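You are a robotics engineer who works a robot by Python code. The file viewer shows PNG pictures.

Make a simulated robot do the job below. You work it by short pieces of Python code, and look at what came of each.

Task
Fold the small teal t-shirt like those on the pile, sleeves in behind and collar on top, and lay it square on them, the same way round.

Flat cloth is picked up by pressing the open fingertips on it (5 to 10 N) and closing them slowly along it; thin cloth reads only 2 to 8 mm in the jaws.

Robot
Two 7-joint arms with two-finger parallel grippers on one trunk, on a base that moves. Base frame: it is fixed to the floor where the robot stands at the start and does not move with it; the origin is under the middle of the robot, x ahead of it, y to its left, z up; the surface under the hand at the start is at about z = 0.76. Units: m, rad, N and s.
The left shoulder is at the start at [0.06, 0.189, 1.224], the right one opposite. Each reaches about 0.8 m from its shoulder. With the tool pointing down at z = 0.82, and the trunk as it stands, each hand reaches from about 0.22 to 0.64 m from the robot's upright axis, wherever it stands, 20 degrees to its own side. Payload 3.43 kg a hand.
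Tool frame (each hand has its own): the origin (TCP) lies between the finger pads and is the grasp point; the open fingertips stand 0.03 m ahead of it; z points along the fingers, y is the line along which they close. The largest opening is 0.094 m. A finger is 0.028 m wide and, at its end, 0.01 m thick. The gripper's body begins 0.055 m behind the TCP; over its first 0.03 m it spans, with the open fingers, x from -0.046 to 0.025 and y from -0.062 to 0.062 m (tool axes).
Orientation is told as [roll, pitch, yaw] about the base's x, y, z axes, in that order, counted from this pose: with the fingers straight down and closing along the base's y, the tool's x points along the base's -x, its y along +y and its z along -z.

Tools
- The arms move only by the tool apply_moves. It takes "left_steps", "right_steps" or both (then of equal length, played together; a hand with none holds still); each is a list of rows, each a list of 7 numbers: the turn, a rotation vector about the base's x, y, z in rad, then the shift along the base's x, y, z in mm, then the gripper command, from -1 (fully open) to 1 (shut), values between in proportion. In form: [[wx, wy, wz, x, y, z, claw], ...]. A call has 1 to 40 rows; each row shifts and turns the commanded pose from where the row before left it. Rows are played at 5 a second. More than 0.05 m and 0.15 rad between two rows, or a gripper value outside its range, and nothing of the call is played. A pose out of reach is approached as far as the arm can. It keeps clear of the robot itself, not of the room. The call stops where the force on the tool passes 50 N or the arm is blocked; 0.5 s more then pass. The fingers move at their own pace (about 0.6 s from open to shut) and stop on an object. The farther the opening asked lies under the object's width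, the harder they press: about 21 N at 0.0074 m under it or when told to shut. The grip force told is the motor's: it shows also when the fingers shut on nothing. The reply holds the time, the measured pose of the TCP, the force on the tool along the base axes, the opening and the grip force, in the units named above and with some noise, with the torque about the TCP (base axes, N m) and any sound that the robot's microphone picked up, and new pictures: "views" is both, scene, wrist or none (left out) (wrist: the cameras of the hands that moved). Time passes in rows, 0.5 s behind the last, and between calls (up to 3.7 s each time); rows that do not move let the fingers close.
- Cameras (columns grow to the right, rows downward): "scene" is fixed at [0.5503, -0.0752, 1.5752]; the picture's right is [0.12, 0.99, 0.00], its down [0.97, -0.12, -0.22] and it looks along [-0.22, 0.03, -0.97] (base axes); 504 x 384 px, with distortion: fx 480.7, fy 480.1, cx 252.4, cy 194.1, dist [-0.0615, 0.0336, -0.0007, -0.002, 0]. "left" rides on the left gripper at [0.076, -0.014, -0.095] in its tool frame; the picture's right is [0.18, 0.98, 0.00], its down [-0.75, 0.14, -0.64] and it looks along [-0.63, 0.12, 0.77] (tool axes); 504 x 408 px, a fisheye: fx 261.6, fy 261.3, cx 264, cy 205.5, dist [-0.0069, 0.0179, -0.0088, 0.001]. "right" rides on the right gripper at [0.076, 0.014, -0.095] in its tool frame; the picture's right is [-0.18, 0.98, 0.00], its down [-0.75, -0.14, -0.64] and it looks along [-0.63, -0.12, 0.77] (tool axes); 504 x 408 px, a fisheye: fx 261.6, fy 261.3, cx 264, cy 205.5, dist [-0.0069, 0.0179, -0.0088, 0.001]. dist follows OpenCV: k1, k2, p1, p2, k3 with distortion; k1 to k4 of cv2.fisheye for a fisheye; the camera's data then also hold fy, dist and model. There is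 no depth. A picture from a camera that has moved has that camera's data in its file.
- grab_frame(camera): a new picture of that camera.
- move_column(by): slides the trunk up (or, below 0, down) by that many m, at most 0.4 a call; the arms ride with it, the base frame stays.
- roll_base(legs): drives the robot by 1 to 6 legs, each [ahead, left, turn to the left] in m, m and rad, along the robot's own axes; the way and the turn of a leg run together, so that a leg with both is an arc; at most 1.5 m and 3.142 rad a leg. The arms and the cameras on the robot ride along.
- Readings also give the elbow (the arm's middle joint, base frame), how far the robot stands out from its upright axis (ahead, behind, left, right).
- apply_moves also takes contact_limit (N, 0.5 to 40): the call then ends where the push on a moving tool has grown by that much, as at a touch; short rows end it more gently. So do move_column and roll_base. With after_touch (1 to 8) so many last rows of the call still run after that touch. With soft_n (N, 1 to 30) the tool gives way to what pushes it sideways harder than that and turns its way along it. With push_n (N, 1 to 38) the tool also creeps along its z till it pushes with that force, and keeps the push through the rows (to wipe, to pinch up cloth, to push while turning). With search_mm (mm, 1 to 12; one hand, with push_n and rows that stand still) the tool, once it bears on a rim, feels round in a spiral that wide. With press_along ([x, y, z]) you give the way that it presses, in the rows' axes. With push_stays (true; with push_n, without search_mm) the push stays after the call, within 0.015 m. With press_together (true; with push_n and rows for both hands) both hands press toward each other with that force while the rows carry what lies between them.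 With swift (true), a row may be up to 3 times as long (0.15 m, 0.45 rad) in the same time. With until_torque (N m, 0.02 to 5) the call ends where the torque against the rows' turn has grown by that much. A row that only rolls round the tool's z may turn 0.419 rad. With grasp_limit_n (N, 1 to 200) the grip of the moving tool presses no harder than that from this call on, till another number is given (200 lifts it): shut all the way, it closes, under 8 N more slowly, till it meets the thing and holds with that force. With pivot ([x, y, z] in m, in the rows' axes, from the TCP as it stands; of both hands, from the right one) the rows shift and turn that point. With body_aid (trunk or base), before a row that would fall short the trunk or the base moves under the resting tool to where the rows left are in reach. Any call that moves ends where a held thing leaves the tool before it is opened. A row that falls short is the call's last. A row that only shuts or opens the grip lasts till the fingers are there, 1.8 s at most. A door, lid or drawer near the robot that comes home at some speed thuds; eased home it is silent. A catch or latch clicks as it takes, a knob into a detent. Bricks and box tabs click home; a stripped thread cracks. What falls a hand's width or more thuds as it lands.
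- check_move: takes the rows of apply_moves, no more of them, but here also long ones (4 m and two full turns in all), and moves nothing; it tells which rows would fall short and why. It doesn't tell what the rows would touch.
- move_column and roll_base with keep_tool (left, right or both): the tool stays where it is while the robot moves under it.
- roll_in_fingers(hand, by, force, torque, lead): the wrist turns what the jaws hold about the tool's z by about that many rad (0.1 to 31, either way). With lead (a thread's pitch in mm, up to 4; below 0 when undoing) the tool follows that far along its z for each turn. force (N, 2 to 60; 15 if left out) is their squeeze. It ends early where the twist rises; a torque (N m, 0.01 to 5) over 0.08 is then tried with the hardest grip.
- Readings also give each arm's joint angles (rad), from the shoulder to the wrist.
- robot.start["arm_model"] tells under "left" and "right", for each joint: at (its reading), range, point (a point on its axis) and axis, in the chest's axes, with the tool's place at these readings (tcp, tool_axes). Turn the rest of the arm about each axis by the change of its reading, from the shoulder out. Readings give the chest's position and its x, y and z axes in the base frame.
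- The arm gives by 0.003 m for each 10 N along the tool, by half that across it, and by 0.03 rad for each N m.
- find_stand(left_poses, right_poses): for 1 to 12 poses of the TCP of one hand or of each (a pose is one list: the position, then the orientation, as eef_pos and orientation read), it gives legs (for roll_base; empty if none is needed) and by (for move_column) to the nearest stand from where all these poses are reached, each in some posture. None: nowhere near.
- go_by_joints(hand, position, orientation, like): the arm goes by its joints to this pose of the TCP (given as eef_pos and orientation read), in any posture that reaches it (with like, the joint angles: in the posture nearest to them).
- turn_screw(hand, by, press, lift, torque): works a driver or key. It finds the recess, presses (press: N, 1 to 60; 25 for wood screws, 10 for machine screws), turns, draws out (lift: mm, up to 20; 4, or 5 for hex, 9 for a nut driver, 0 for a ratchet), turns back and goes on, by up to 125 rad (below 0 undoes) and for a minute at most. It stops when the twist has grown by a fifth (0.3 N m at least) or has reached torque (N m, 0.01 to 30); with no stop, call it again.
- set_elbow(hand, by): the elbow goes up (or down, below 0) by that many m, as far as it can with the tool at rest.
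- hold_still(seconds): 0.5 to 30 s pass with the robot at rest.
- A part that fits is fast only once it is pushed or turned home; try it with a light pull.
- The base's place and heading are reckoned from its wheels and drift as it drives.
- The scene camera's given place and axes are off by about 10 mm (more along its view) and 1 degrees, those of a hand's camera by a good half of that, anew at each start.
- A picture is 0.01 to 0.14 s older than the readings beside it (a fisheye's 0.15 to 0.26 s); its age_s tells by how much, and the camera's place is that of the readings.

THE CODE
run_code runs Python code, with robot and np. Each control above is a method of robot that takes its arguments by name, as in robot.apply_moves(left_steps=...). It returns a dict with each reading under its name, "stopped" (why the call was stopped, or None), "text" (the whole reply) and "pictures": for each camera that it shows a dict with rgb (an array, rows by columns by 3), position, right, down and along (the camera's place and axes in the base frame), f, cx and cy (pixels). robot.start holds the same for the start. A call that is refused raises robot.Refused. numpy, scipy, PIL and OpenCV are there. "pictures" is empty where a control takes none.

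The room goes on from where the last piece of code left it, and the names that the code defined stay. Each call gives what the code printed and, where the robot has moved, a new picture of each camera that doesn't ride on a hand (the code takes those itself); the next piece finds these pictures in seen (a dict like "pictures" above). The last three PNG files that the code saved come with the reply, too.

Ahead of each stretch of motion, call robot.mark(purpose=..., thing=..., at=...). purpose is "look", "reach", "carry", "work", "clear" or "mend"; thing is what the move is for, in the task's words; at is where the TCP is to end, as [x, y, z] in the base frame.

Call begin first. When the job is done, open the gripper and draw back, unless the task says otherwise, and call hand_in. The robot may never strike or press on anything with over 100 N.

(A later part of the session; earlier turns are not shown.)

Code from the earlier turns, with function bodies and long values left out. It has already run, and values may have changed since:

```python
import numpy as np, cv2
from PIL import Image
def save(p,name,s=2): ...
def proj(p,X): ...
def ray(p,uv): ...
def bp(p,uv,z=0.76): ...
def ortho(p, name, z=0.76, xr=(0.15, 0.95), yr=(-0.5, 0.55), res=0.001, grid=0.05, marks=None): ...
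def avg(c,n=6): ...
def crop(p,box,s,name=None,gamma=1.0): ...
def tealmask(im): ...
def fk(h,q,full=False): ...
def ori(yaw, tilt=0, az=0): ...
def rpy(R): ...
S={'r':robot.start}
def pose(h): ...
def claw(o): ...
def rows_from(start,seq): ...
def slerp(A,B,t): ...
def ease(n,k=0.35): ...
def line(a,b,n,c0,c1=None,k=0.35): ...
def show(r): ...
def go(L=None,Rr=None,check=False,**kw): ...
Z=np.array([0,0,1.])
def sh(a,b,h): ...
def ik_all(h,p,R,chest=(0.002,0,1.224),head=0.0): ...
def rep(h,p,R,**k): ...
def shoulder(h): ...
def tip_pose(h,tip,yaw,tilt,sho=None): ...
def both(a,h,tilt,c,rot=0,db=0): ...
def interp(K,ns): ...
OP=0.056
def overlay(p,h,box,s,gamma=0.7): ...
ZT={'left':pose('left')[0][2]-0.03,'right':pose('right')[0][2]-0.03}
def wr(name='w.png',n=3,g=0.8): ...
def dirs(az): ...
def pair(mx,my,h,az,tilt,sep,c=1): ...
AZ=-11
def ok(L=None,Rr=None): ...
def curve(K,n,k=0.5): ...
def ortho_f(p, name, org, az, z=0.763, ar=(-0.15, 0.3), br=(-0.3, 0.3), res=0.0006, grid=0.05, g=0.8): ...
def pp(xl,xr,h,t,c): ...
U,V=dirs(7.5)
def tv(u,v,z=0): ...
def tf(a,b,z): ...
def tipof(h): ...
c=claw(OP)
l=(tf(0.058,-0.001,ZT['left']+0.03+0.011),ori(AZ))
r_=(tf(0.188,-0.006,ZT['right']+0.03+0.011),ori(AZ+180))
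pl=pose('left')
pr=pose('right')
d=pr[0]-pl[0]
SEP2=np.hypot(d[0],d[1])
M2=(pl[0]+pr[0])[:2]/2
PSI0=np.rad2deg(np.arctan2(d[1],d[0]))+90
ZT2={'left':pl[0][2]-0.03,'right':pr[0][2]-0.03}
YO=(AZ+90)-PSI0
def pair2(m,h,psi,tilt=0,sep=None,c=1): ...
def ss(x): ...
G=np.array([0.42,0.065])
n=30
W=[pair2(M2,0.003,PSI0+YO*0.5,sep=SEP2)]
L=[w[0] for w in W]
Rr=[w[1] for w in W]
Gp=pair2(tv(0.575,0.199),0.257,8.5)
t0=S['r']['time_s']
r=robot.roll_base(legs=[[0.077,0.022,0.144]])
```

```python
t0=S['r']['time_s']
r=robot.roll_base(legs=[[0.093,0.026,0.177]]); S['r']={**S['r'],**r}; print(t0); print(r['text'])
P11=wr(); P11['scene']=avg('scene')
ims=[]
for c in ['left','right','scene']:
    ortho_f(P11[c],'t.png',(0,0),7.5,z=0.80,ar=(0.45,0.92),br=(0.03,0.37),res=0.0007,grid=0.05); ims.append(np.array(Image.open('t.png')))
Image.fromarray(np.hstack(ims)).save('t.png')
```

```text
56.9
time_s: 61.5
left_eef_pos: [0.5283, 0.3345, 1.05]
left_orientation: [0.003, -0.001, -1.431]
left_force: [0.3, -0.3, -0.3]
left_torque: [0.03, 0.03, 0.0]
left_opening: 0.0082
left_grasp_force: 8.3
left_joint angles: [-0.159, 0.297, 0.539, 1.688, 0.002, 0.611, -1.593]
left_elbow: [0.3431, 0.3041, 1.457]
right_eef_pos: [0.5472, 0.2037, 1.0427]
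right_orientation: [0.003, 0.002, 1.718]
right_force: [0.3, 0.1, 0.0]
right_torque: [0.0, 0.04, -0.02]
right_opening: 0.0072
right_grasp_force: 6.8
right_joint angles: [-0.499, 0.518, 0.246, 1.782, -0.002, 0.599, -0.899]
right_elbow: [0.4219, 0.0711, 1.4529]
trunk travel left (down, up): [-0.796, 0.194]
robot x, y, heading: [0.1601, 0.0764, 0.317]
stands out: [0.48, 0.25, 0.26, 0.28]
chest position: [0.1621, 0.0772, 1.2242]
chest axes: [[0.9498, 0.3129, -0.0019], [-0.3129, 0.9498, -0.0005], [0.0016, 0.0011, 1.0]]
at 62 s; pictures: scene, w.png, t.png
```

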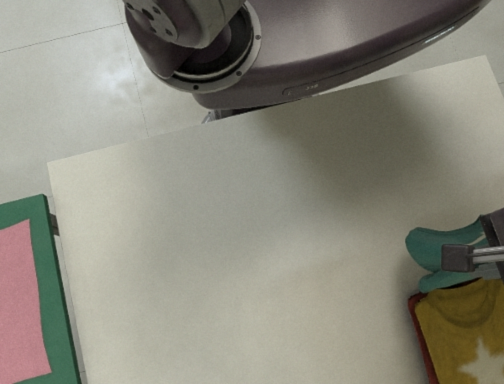

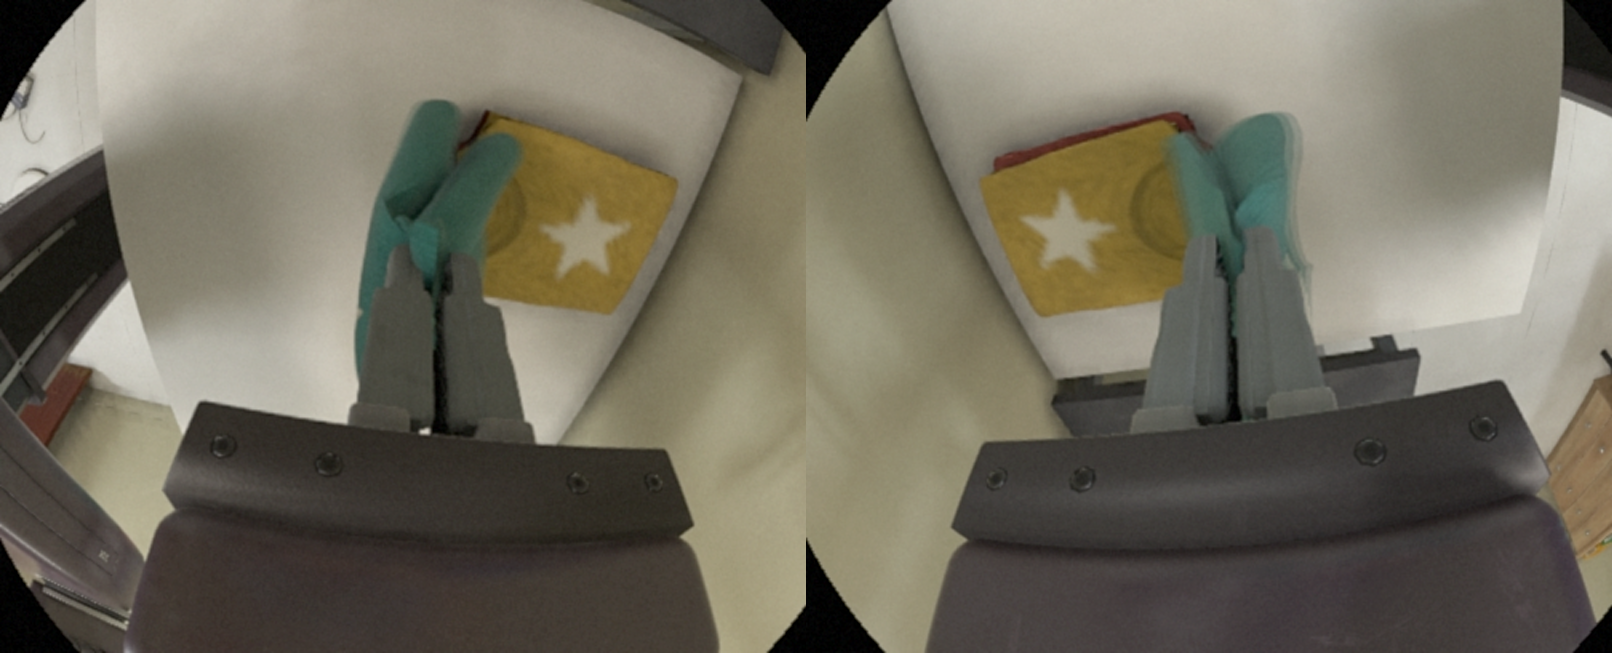

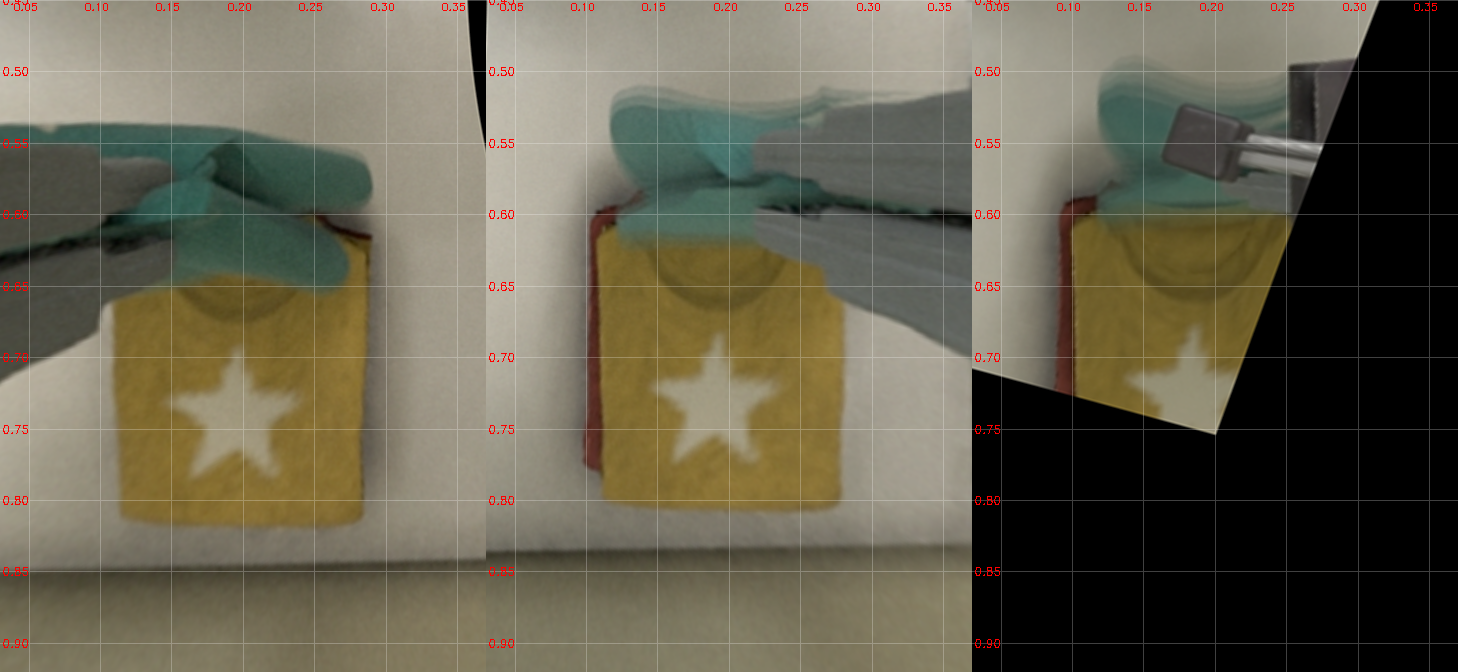

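```python
P12=wr(g=0.7); P12['scene']=avg('scene')
ims=[]
for c in ['left','right','scene']:
    ortho_f(P12[c],'t.png',(0,0),7.5,z=0.82,ar=(0.45,0.75),br=(0.03,0.37),res=0.0007,grid=0.05,g=0.7); ims.append(np.array(Image.open('t.png')))
Image.fromarray(np.hstack(ims)).save('t.png')
mid=(pose('left')[0]+pose('right')[0])/2; print(mid@U,mid@V)
PH=0.04; VC=0.197; PSI=7.8
C=curve([(mid@U,0.257-PH,0),(0.545,0.20,0),(0.56,0.182,2),(0.62,0.150,7),(0.70,0.088,13),(0.76,0.04,16),(0.787,0.022,16)],24)
W=[pair2(tv(u,VC),h+PH,PSI,t) for u,h,t in C]
ok([w[0] for w in W],[w[1] for w in W])
```

```text
0.5682740725301824 0.19660735232935966
every row is in reach
at 65 s; pictures: scene, w.png, t.png
```

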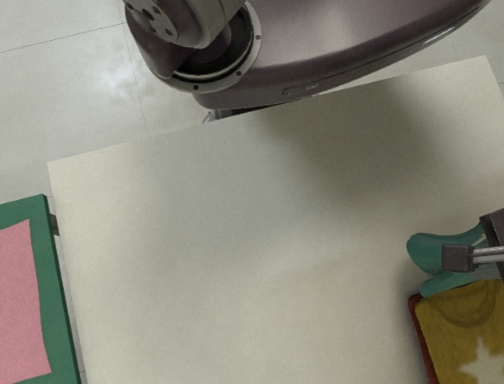

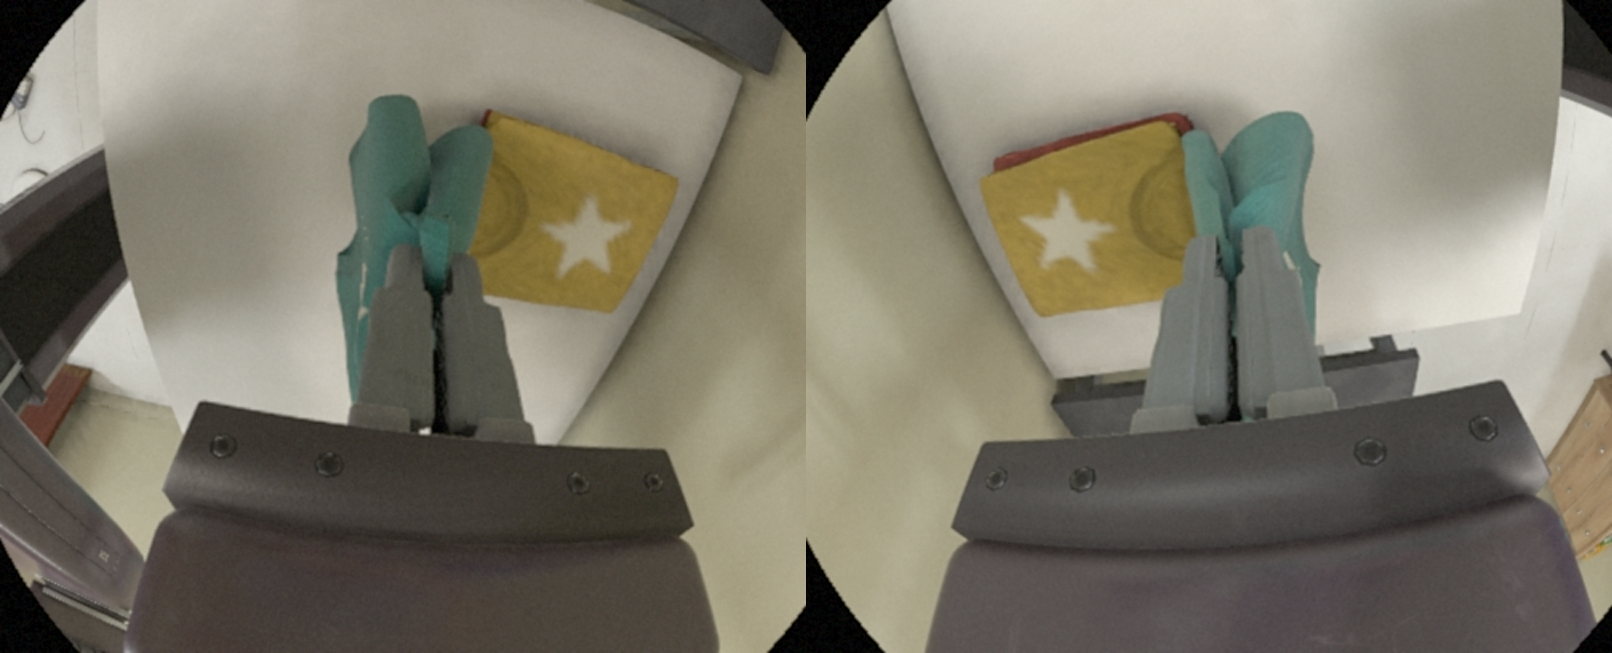

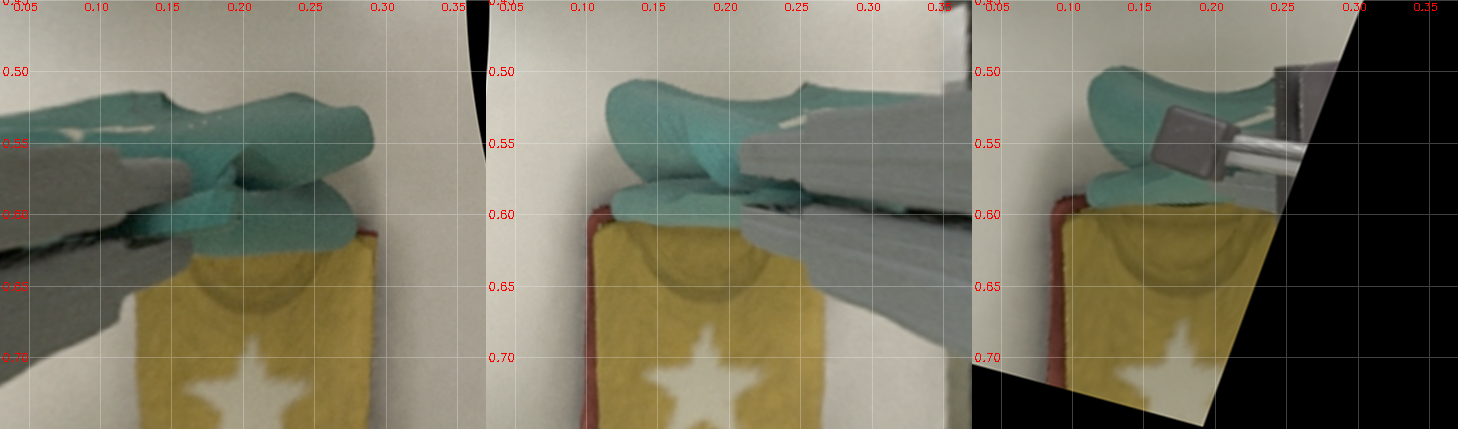

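```python
C=curve([(mid@U,0.217,0),(0.548,0.204,0),(0.541,0.187,0),(0.56,0.175,2),(0.615,0.165,6),(0.66,0.137,10)],16,k=0.4)
W=[pair2(tv(u,VC),h+PH,PSI,t) for u,h,t in C]
L=[w[0] for w in W]; Rr=[w[1] for w in W]
if ok(L,Rr):
    robot.mark(purpose='carry',thing='lay the folded teal t-shirt on the pile',at=[float(v) for v in pair2(tv(0.787,VC),0.022+PH,PSI,14)[1][0]])
    r=go(L,Rr); P13=wr(g=0.7)
```

```text
every row is in reach
t 68.0 stopped None
left [0.6148, 0.3456, 0.9727] [ 10.    0.  -82.3] F [-0.2, 0.3, -0.2] open 0.0079 g 9.4 q [-0.162, 0.607, 0.555, 1.414, 0.009, 0.389, -1.599]
right [0.633, 0.2146, 0.9654] [-9.8  0.1 97.8] F [-0.1, 0.0, -0.3] open 0.0072 g 7.0 q [-0.424, 0.777, 0.288, 1.543, -0.255, 0.403, -0.737]
at 68 s; pictures: scene, w.png
```

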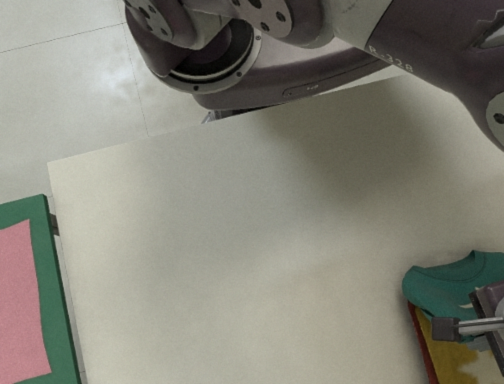

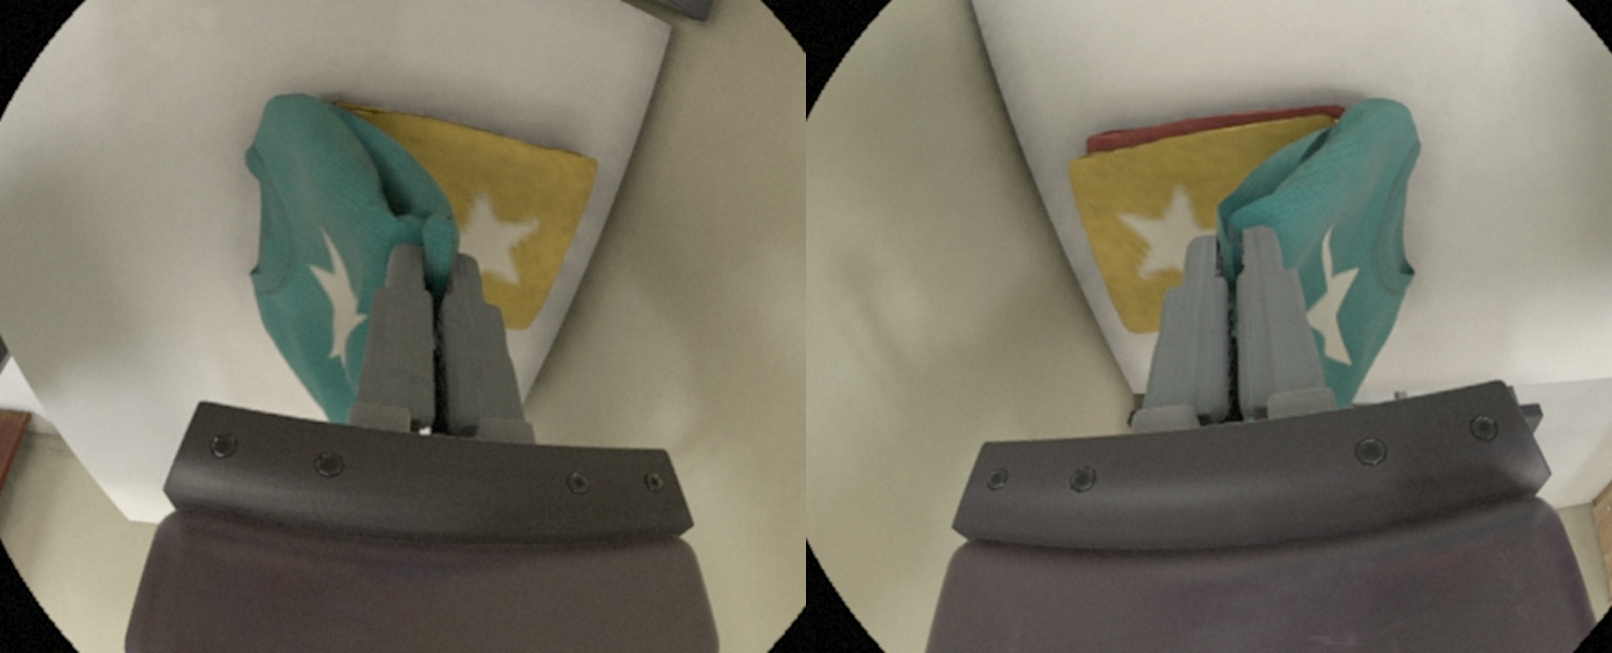

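```python
C=curve([(0.66,0.137,10),(0.70,0.105,12),(0.75,0.058,13),(0.78,0.028,12)],12,k=0.5)
W=[pair2(tv(u,VC),h+PH,PSI,t) for u,h,t in C]
L=[w[0] for w in W]; Rr=[w[1] for w in W]
if ok(L,Rr):
    r=go(L,Rr); P14=wr(g=0.7); P14['scene']=avg('scene')
    def three(Q,z,name='t.png',ar=(0.5,0.9)):
        ims=[]
        for c in ['left','right','scene']:
            ortho_f(Q[c],name,(0,0),7.5,z=z,ar=ar,br=(0.04,0.36),res=0.0007,grid=0.05,g=0.7); ims.append(np.array(Image.open(name)))
        Image.fromarray(np.hstack(ims)).save(name)
    three(P14,0.815)
```

```text
every row is in reach
t 71.1 stopped None
left [0.7323, 0.3619, 0.8632] [ 12.2  -0.1 -82.1] F [-0.5, 0.4, 0.2] open 0.0079 g 9.2 q [-0.166, 1.337, 0.253, 0.728, 0.007, 0.609, -1.59]
right [0.7503, 0.2305, 0.8562] [-12.4   0.   97.7] F [-0.4, 0.2, -0.2] open 0.0072 g 6.4 q [-0.307, 1.388, 0.098, 0.904, -0.192, 0.565, -0.927]
at 71 s; pictures: scene, w.png, t.png
```

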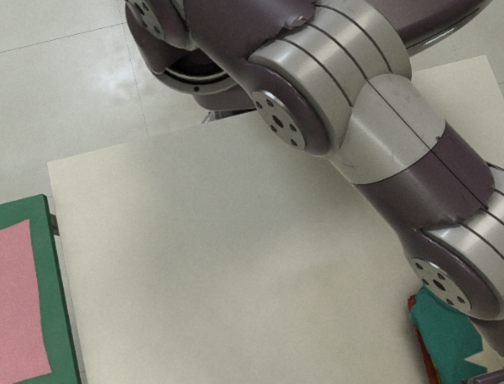

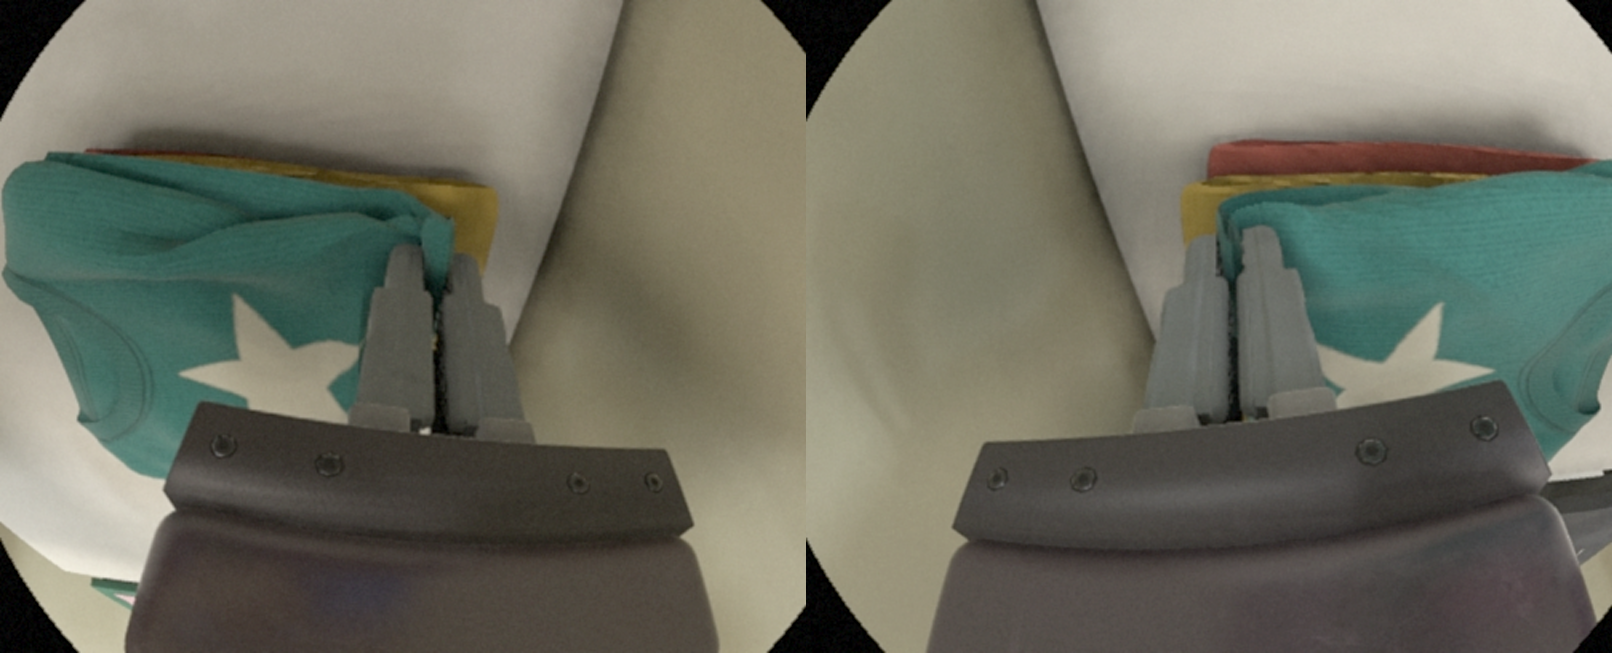

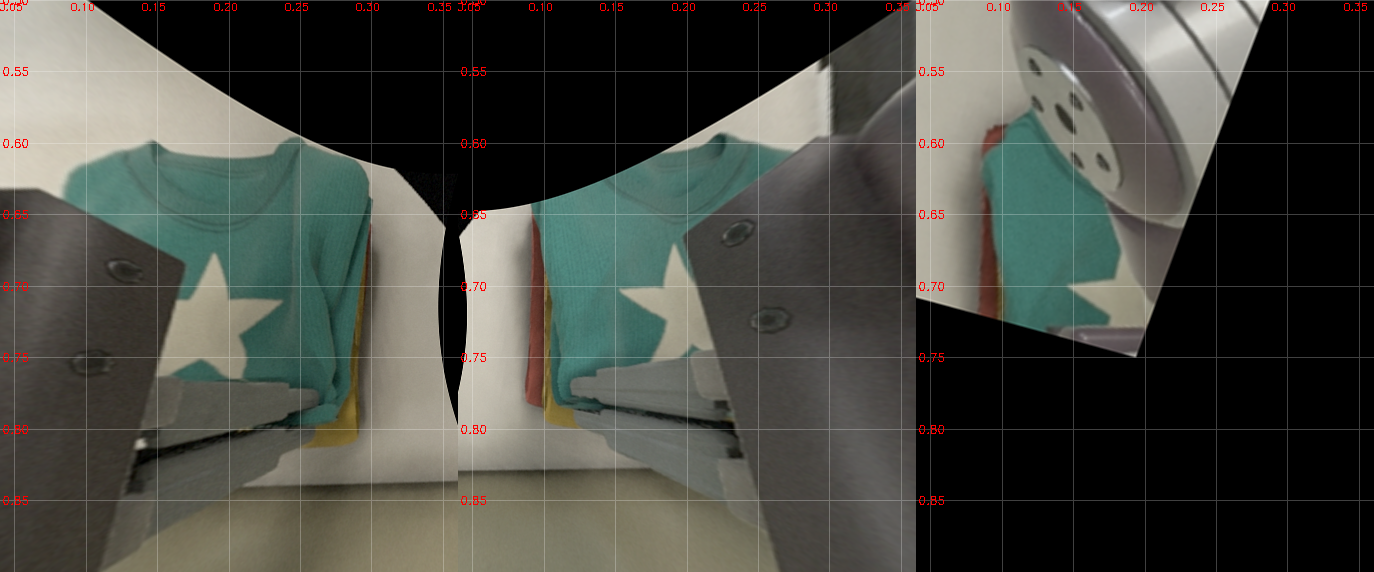

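```python
W=[pair2(tv(u,VC),h+PH,PSI,12) for u,h in [(0.784,0.024),(0.787,0.019),(0.789,0.016)]]
c=claw(0.032)
W2=[pair2(tv(u,VC),h+PH,PSI,t,c=cc) for u,h,t,cc in [(0.794,0.016,12,claw(0.018)),(0.80,0.017,13,c),(0.801,0.022,13,c),(0.802,0.034,14,c),(0.80,0.05,15,c),(0.79,0.07,16,c),(0.77,0.09,16,c),(0.75,0.105,15,c),(0.735,0.112,14,c)]]
if ok([w[0] for w in W+W2],[w[1] for w in W+W2]):
    r=go([w[0] for w in W],[w[1] for w in W])
    if r['stopped'] is None and max(r['left_force'][2],r['right_force'][2])<6:
        robot.mark(purpose='clear',thing='folded teal t-shirt on the pile',at=[float(v) for v in W2[-1][1][0]])
        r=go([w[0] for w in W2],[w[1] for w in W2])
    P15=wr(g=0.7); P15['scene']=avg('scene'); three(P15,0.815)
```

```text
every row is in reach
t 72.3 stopped None
left [0.7423, 0.3635, 0.8523] [ 11.6   0.  -82.1] F [-0.7, 0.2, 1.1] open 0.0082 g 8.7 q [-0.166, 1.463, 0.169, 0.613, 0.003, 0.689, -1.588]
right [0.7592, 0.2329, 0.8447] [-11.9  -0.1  97.7] F [-0.2, 0.1, 0.2] open 0.0072 g 6.9 q [-0.297, 1.484, 0.052, 0.798, -0.162, 0.627, -0.967]
t 74.7 stopped None
left [0.6868, 0.356, 0.9457] [ 14.3   0.2 -82.1] F [0.0, 0.5, 0.0] open 0.0322 g 0.0 q [-0.166, 0.86, 0.463, 1.131, -0.002, 0.435, -1.583]
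right [0.7051, 0.2242, 0.9398] [-14.    0.1  98.2] F [0.3, 0.2, -0.1] open 0.0319 g 0.0 q [-0.356, 0.977, 0.236, 1.285, -0.293, 0.449, -0.787]
at 75 s; pictures: scene, w.png, t.png
```

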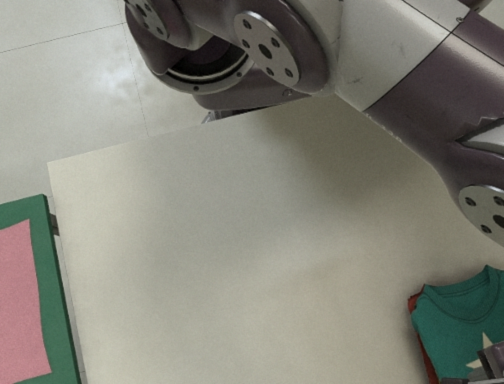

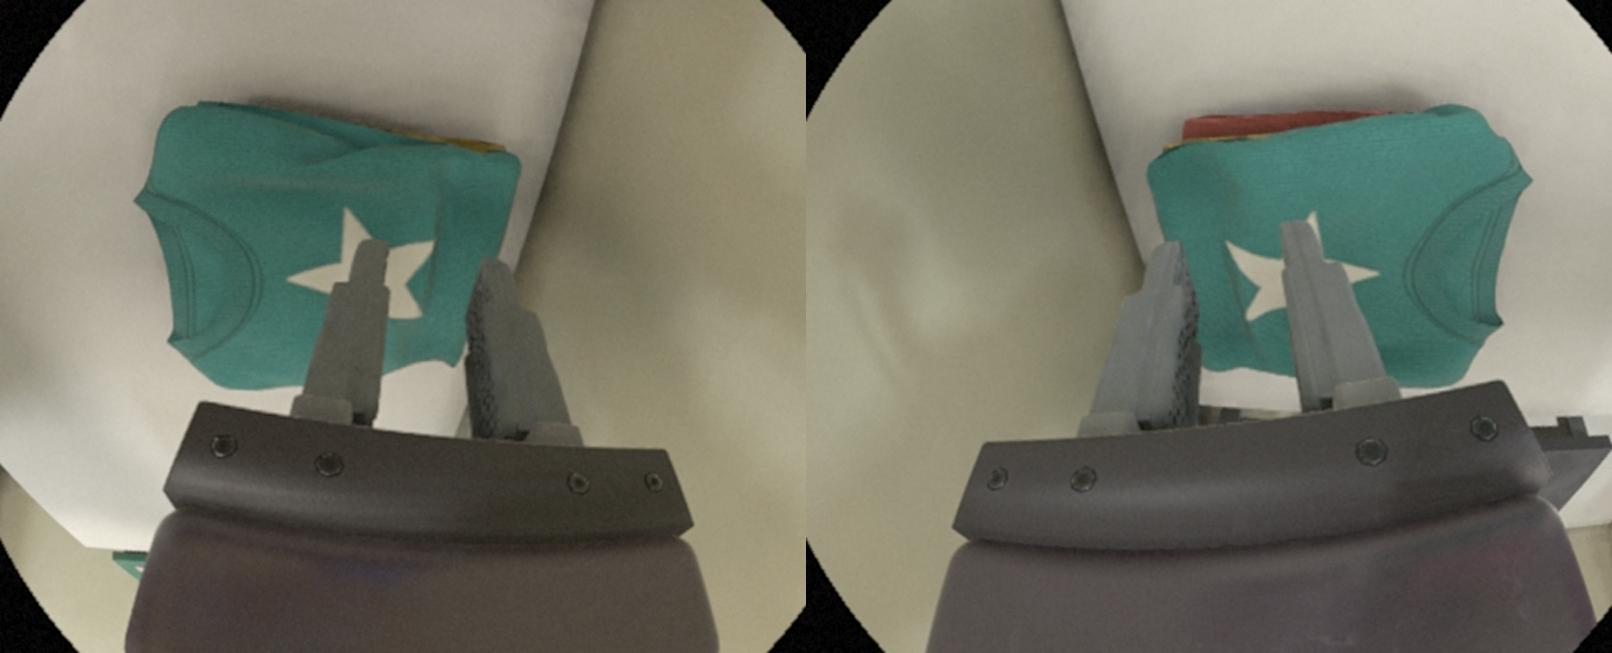

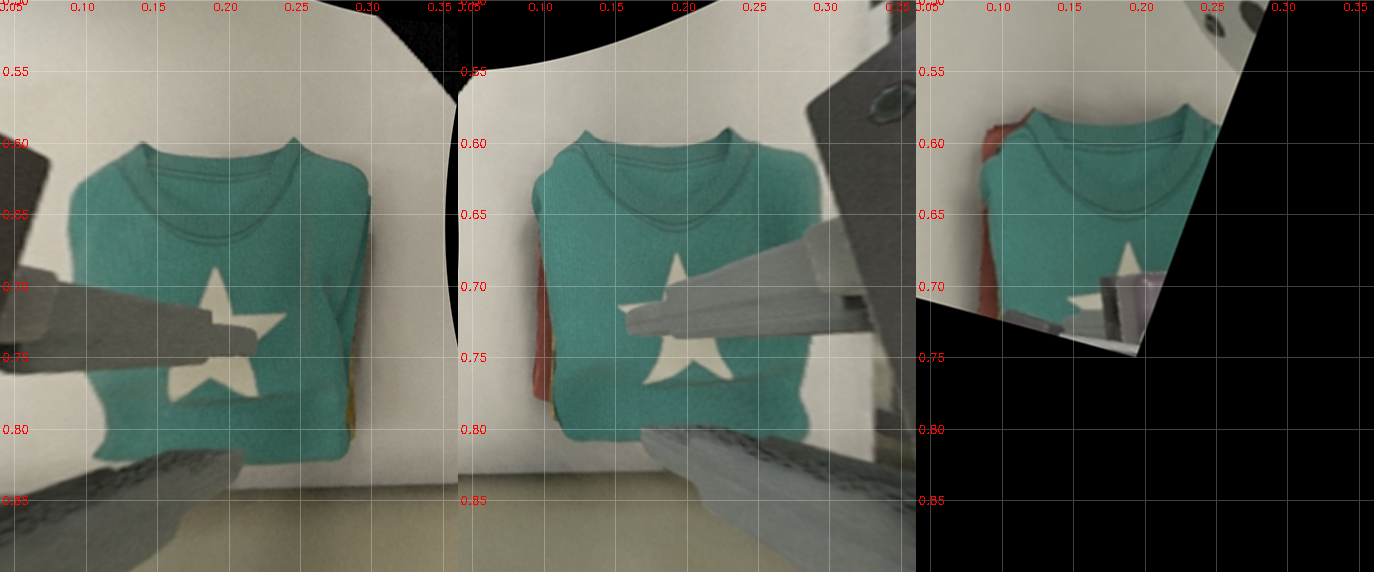

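```python
l,r_=pair2(tv(0.50,0.18),0.21,PSI,0,sep=0.22)
L=line(pose('left'),l,10,claw(0.032),-1,k=0.6); Rr=line(pose('right'),r_,10,claw(0.032),-1,k=0.6)
if ok(L,Rr):
    robot.mark(purpose='clear',thing='draw back from the pile',at=[float(v) for v in r_[0]])
    r=go(L,Rr); print(r['text'][-600:])
    P16={c:avg(c,5) for c in ['left','right','scene']}; three(P16,0.818)
    a=np.array(crop(P16['left'],(290,70,480,240),4,None,0.7)); b=np.array(crop(P16['right'],(70,60,260,230),4,None,0.7))
    Image.fromarray(np.hstack([a,b])).save('a.png')
```

```text
every row is in reach
t 77.2 stopped None
left [0.4559, 0.3531, 1.006] [  0.1  -0.1 -82.4] F [0.0, 0.3, -0.3] open 0.0941 g 0.0 q [-0.059, 0.201, 0.695, 1.88, 0.005, 0.363, -1.702]
right [0.4868, 0.1344, 0.9996] [-0.2  0.  97.8] F [0.0, 0.0, -0.1] open 0.0919 g 0.1 q [-0.489, 0.365, 0.45, 2.054, -0.005, 0.269, -0.895]
right_force: [0.0, 0.0, -0.1]
right_torque: [-0.01, 0.0, 0.0]
right_opening: 0.0919
right_grasp_force: 0.1
right_joint angles: [-0.489, 0.365, 0.45, 2.054, -0.005, 0.269, -0.895]
right_elbow: [0.412, 0.057, 1.4571]
left joints allow a turn about the tool's z of: [1.222, -4.712]
right joints allow a turn about the tool's z of: [3.84, -2.094]
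trunk travel left (down, up): [-0.796, 0.194]
robot x, y, heading: [0.16, 0.0763, 0.317]
stands out: [0.43, 0.25, 0.28, 0.28]
chest position: [0.1614, 0.0768, 1.2239]
chest axes: [[0.9498, 0.3129, -0.0013], [-0.3129, 0.9498, -0.0004], [0.0011, 0.0008, 1.0]]
at 77 s; pictures: scene, t.png, a.png
```

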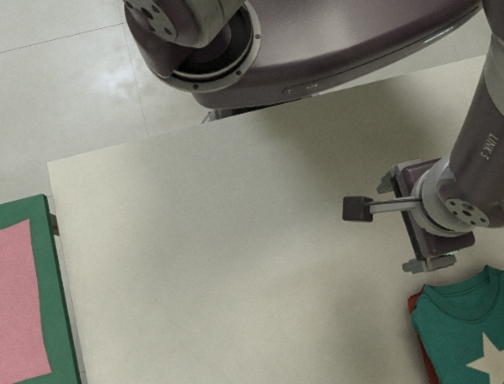

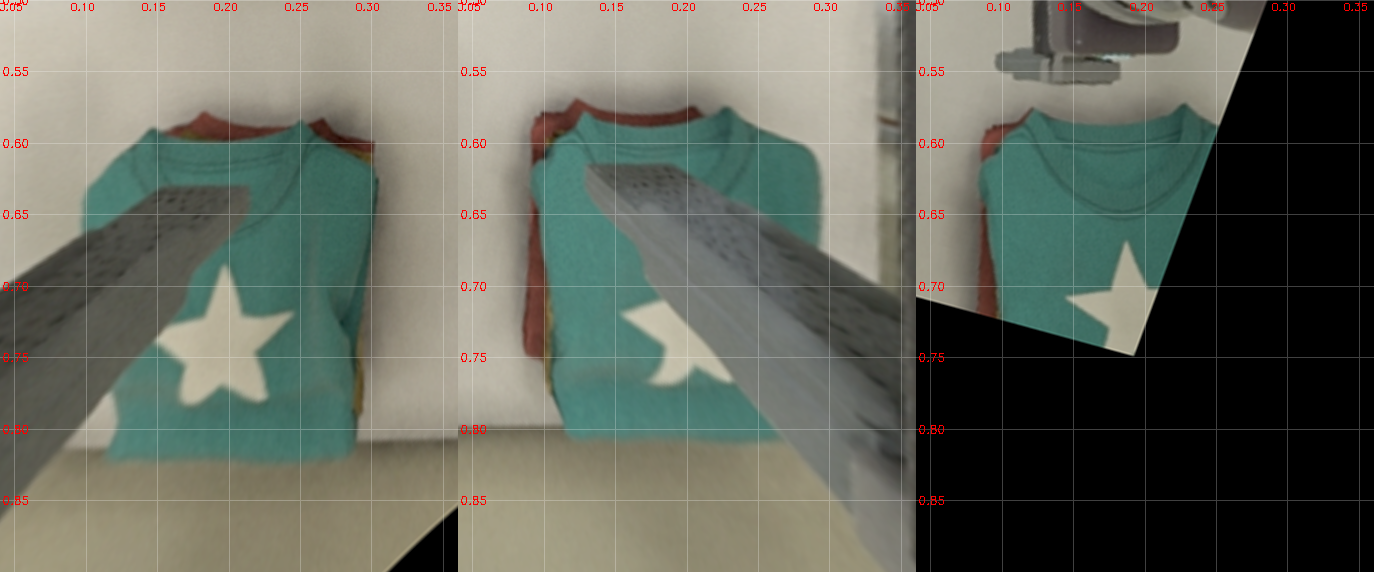

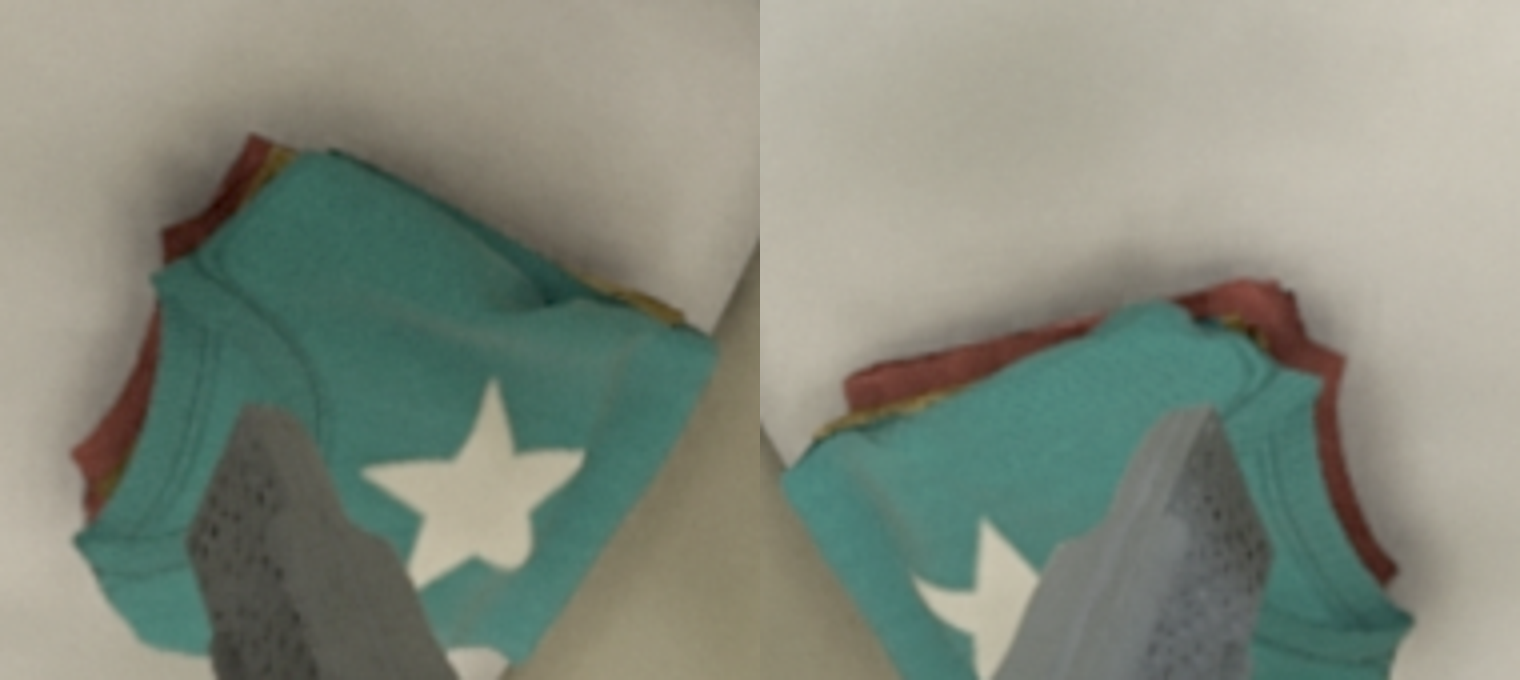

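Request:
hand_in()

```text
Handed in.
```

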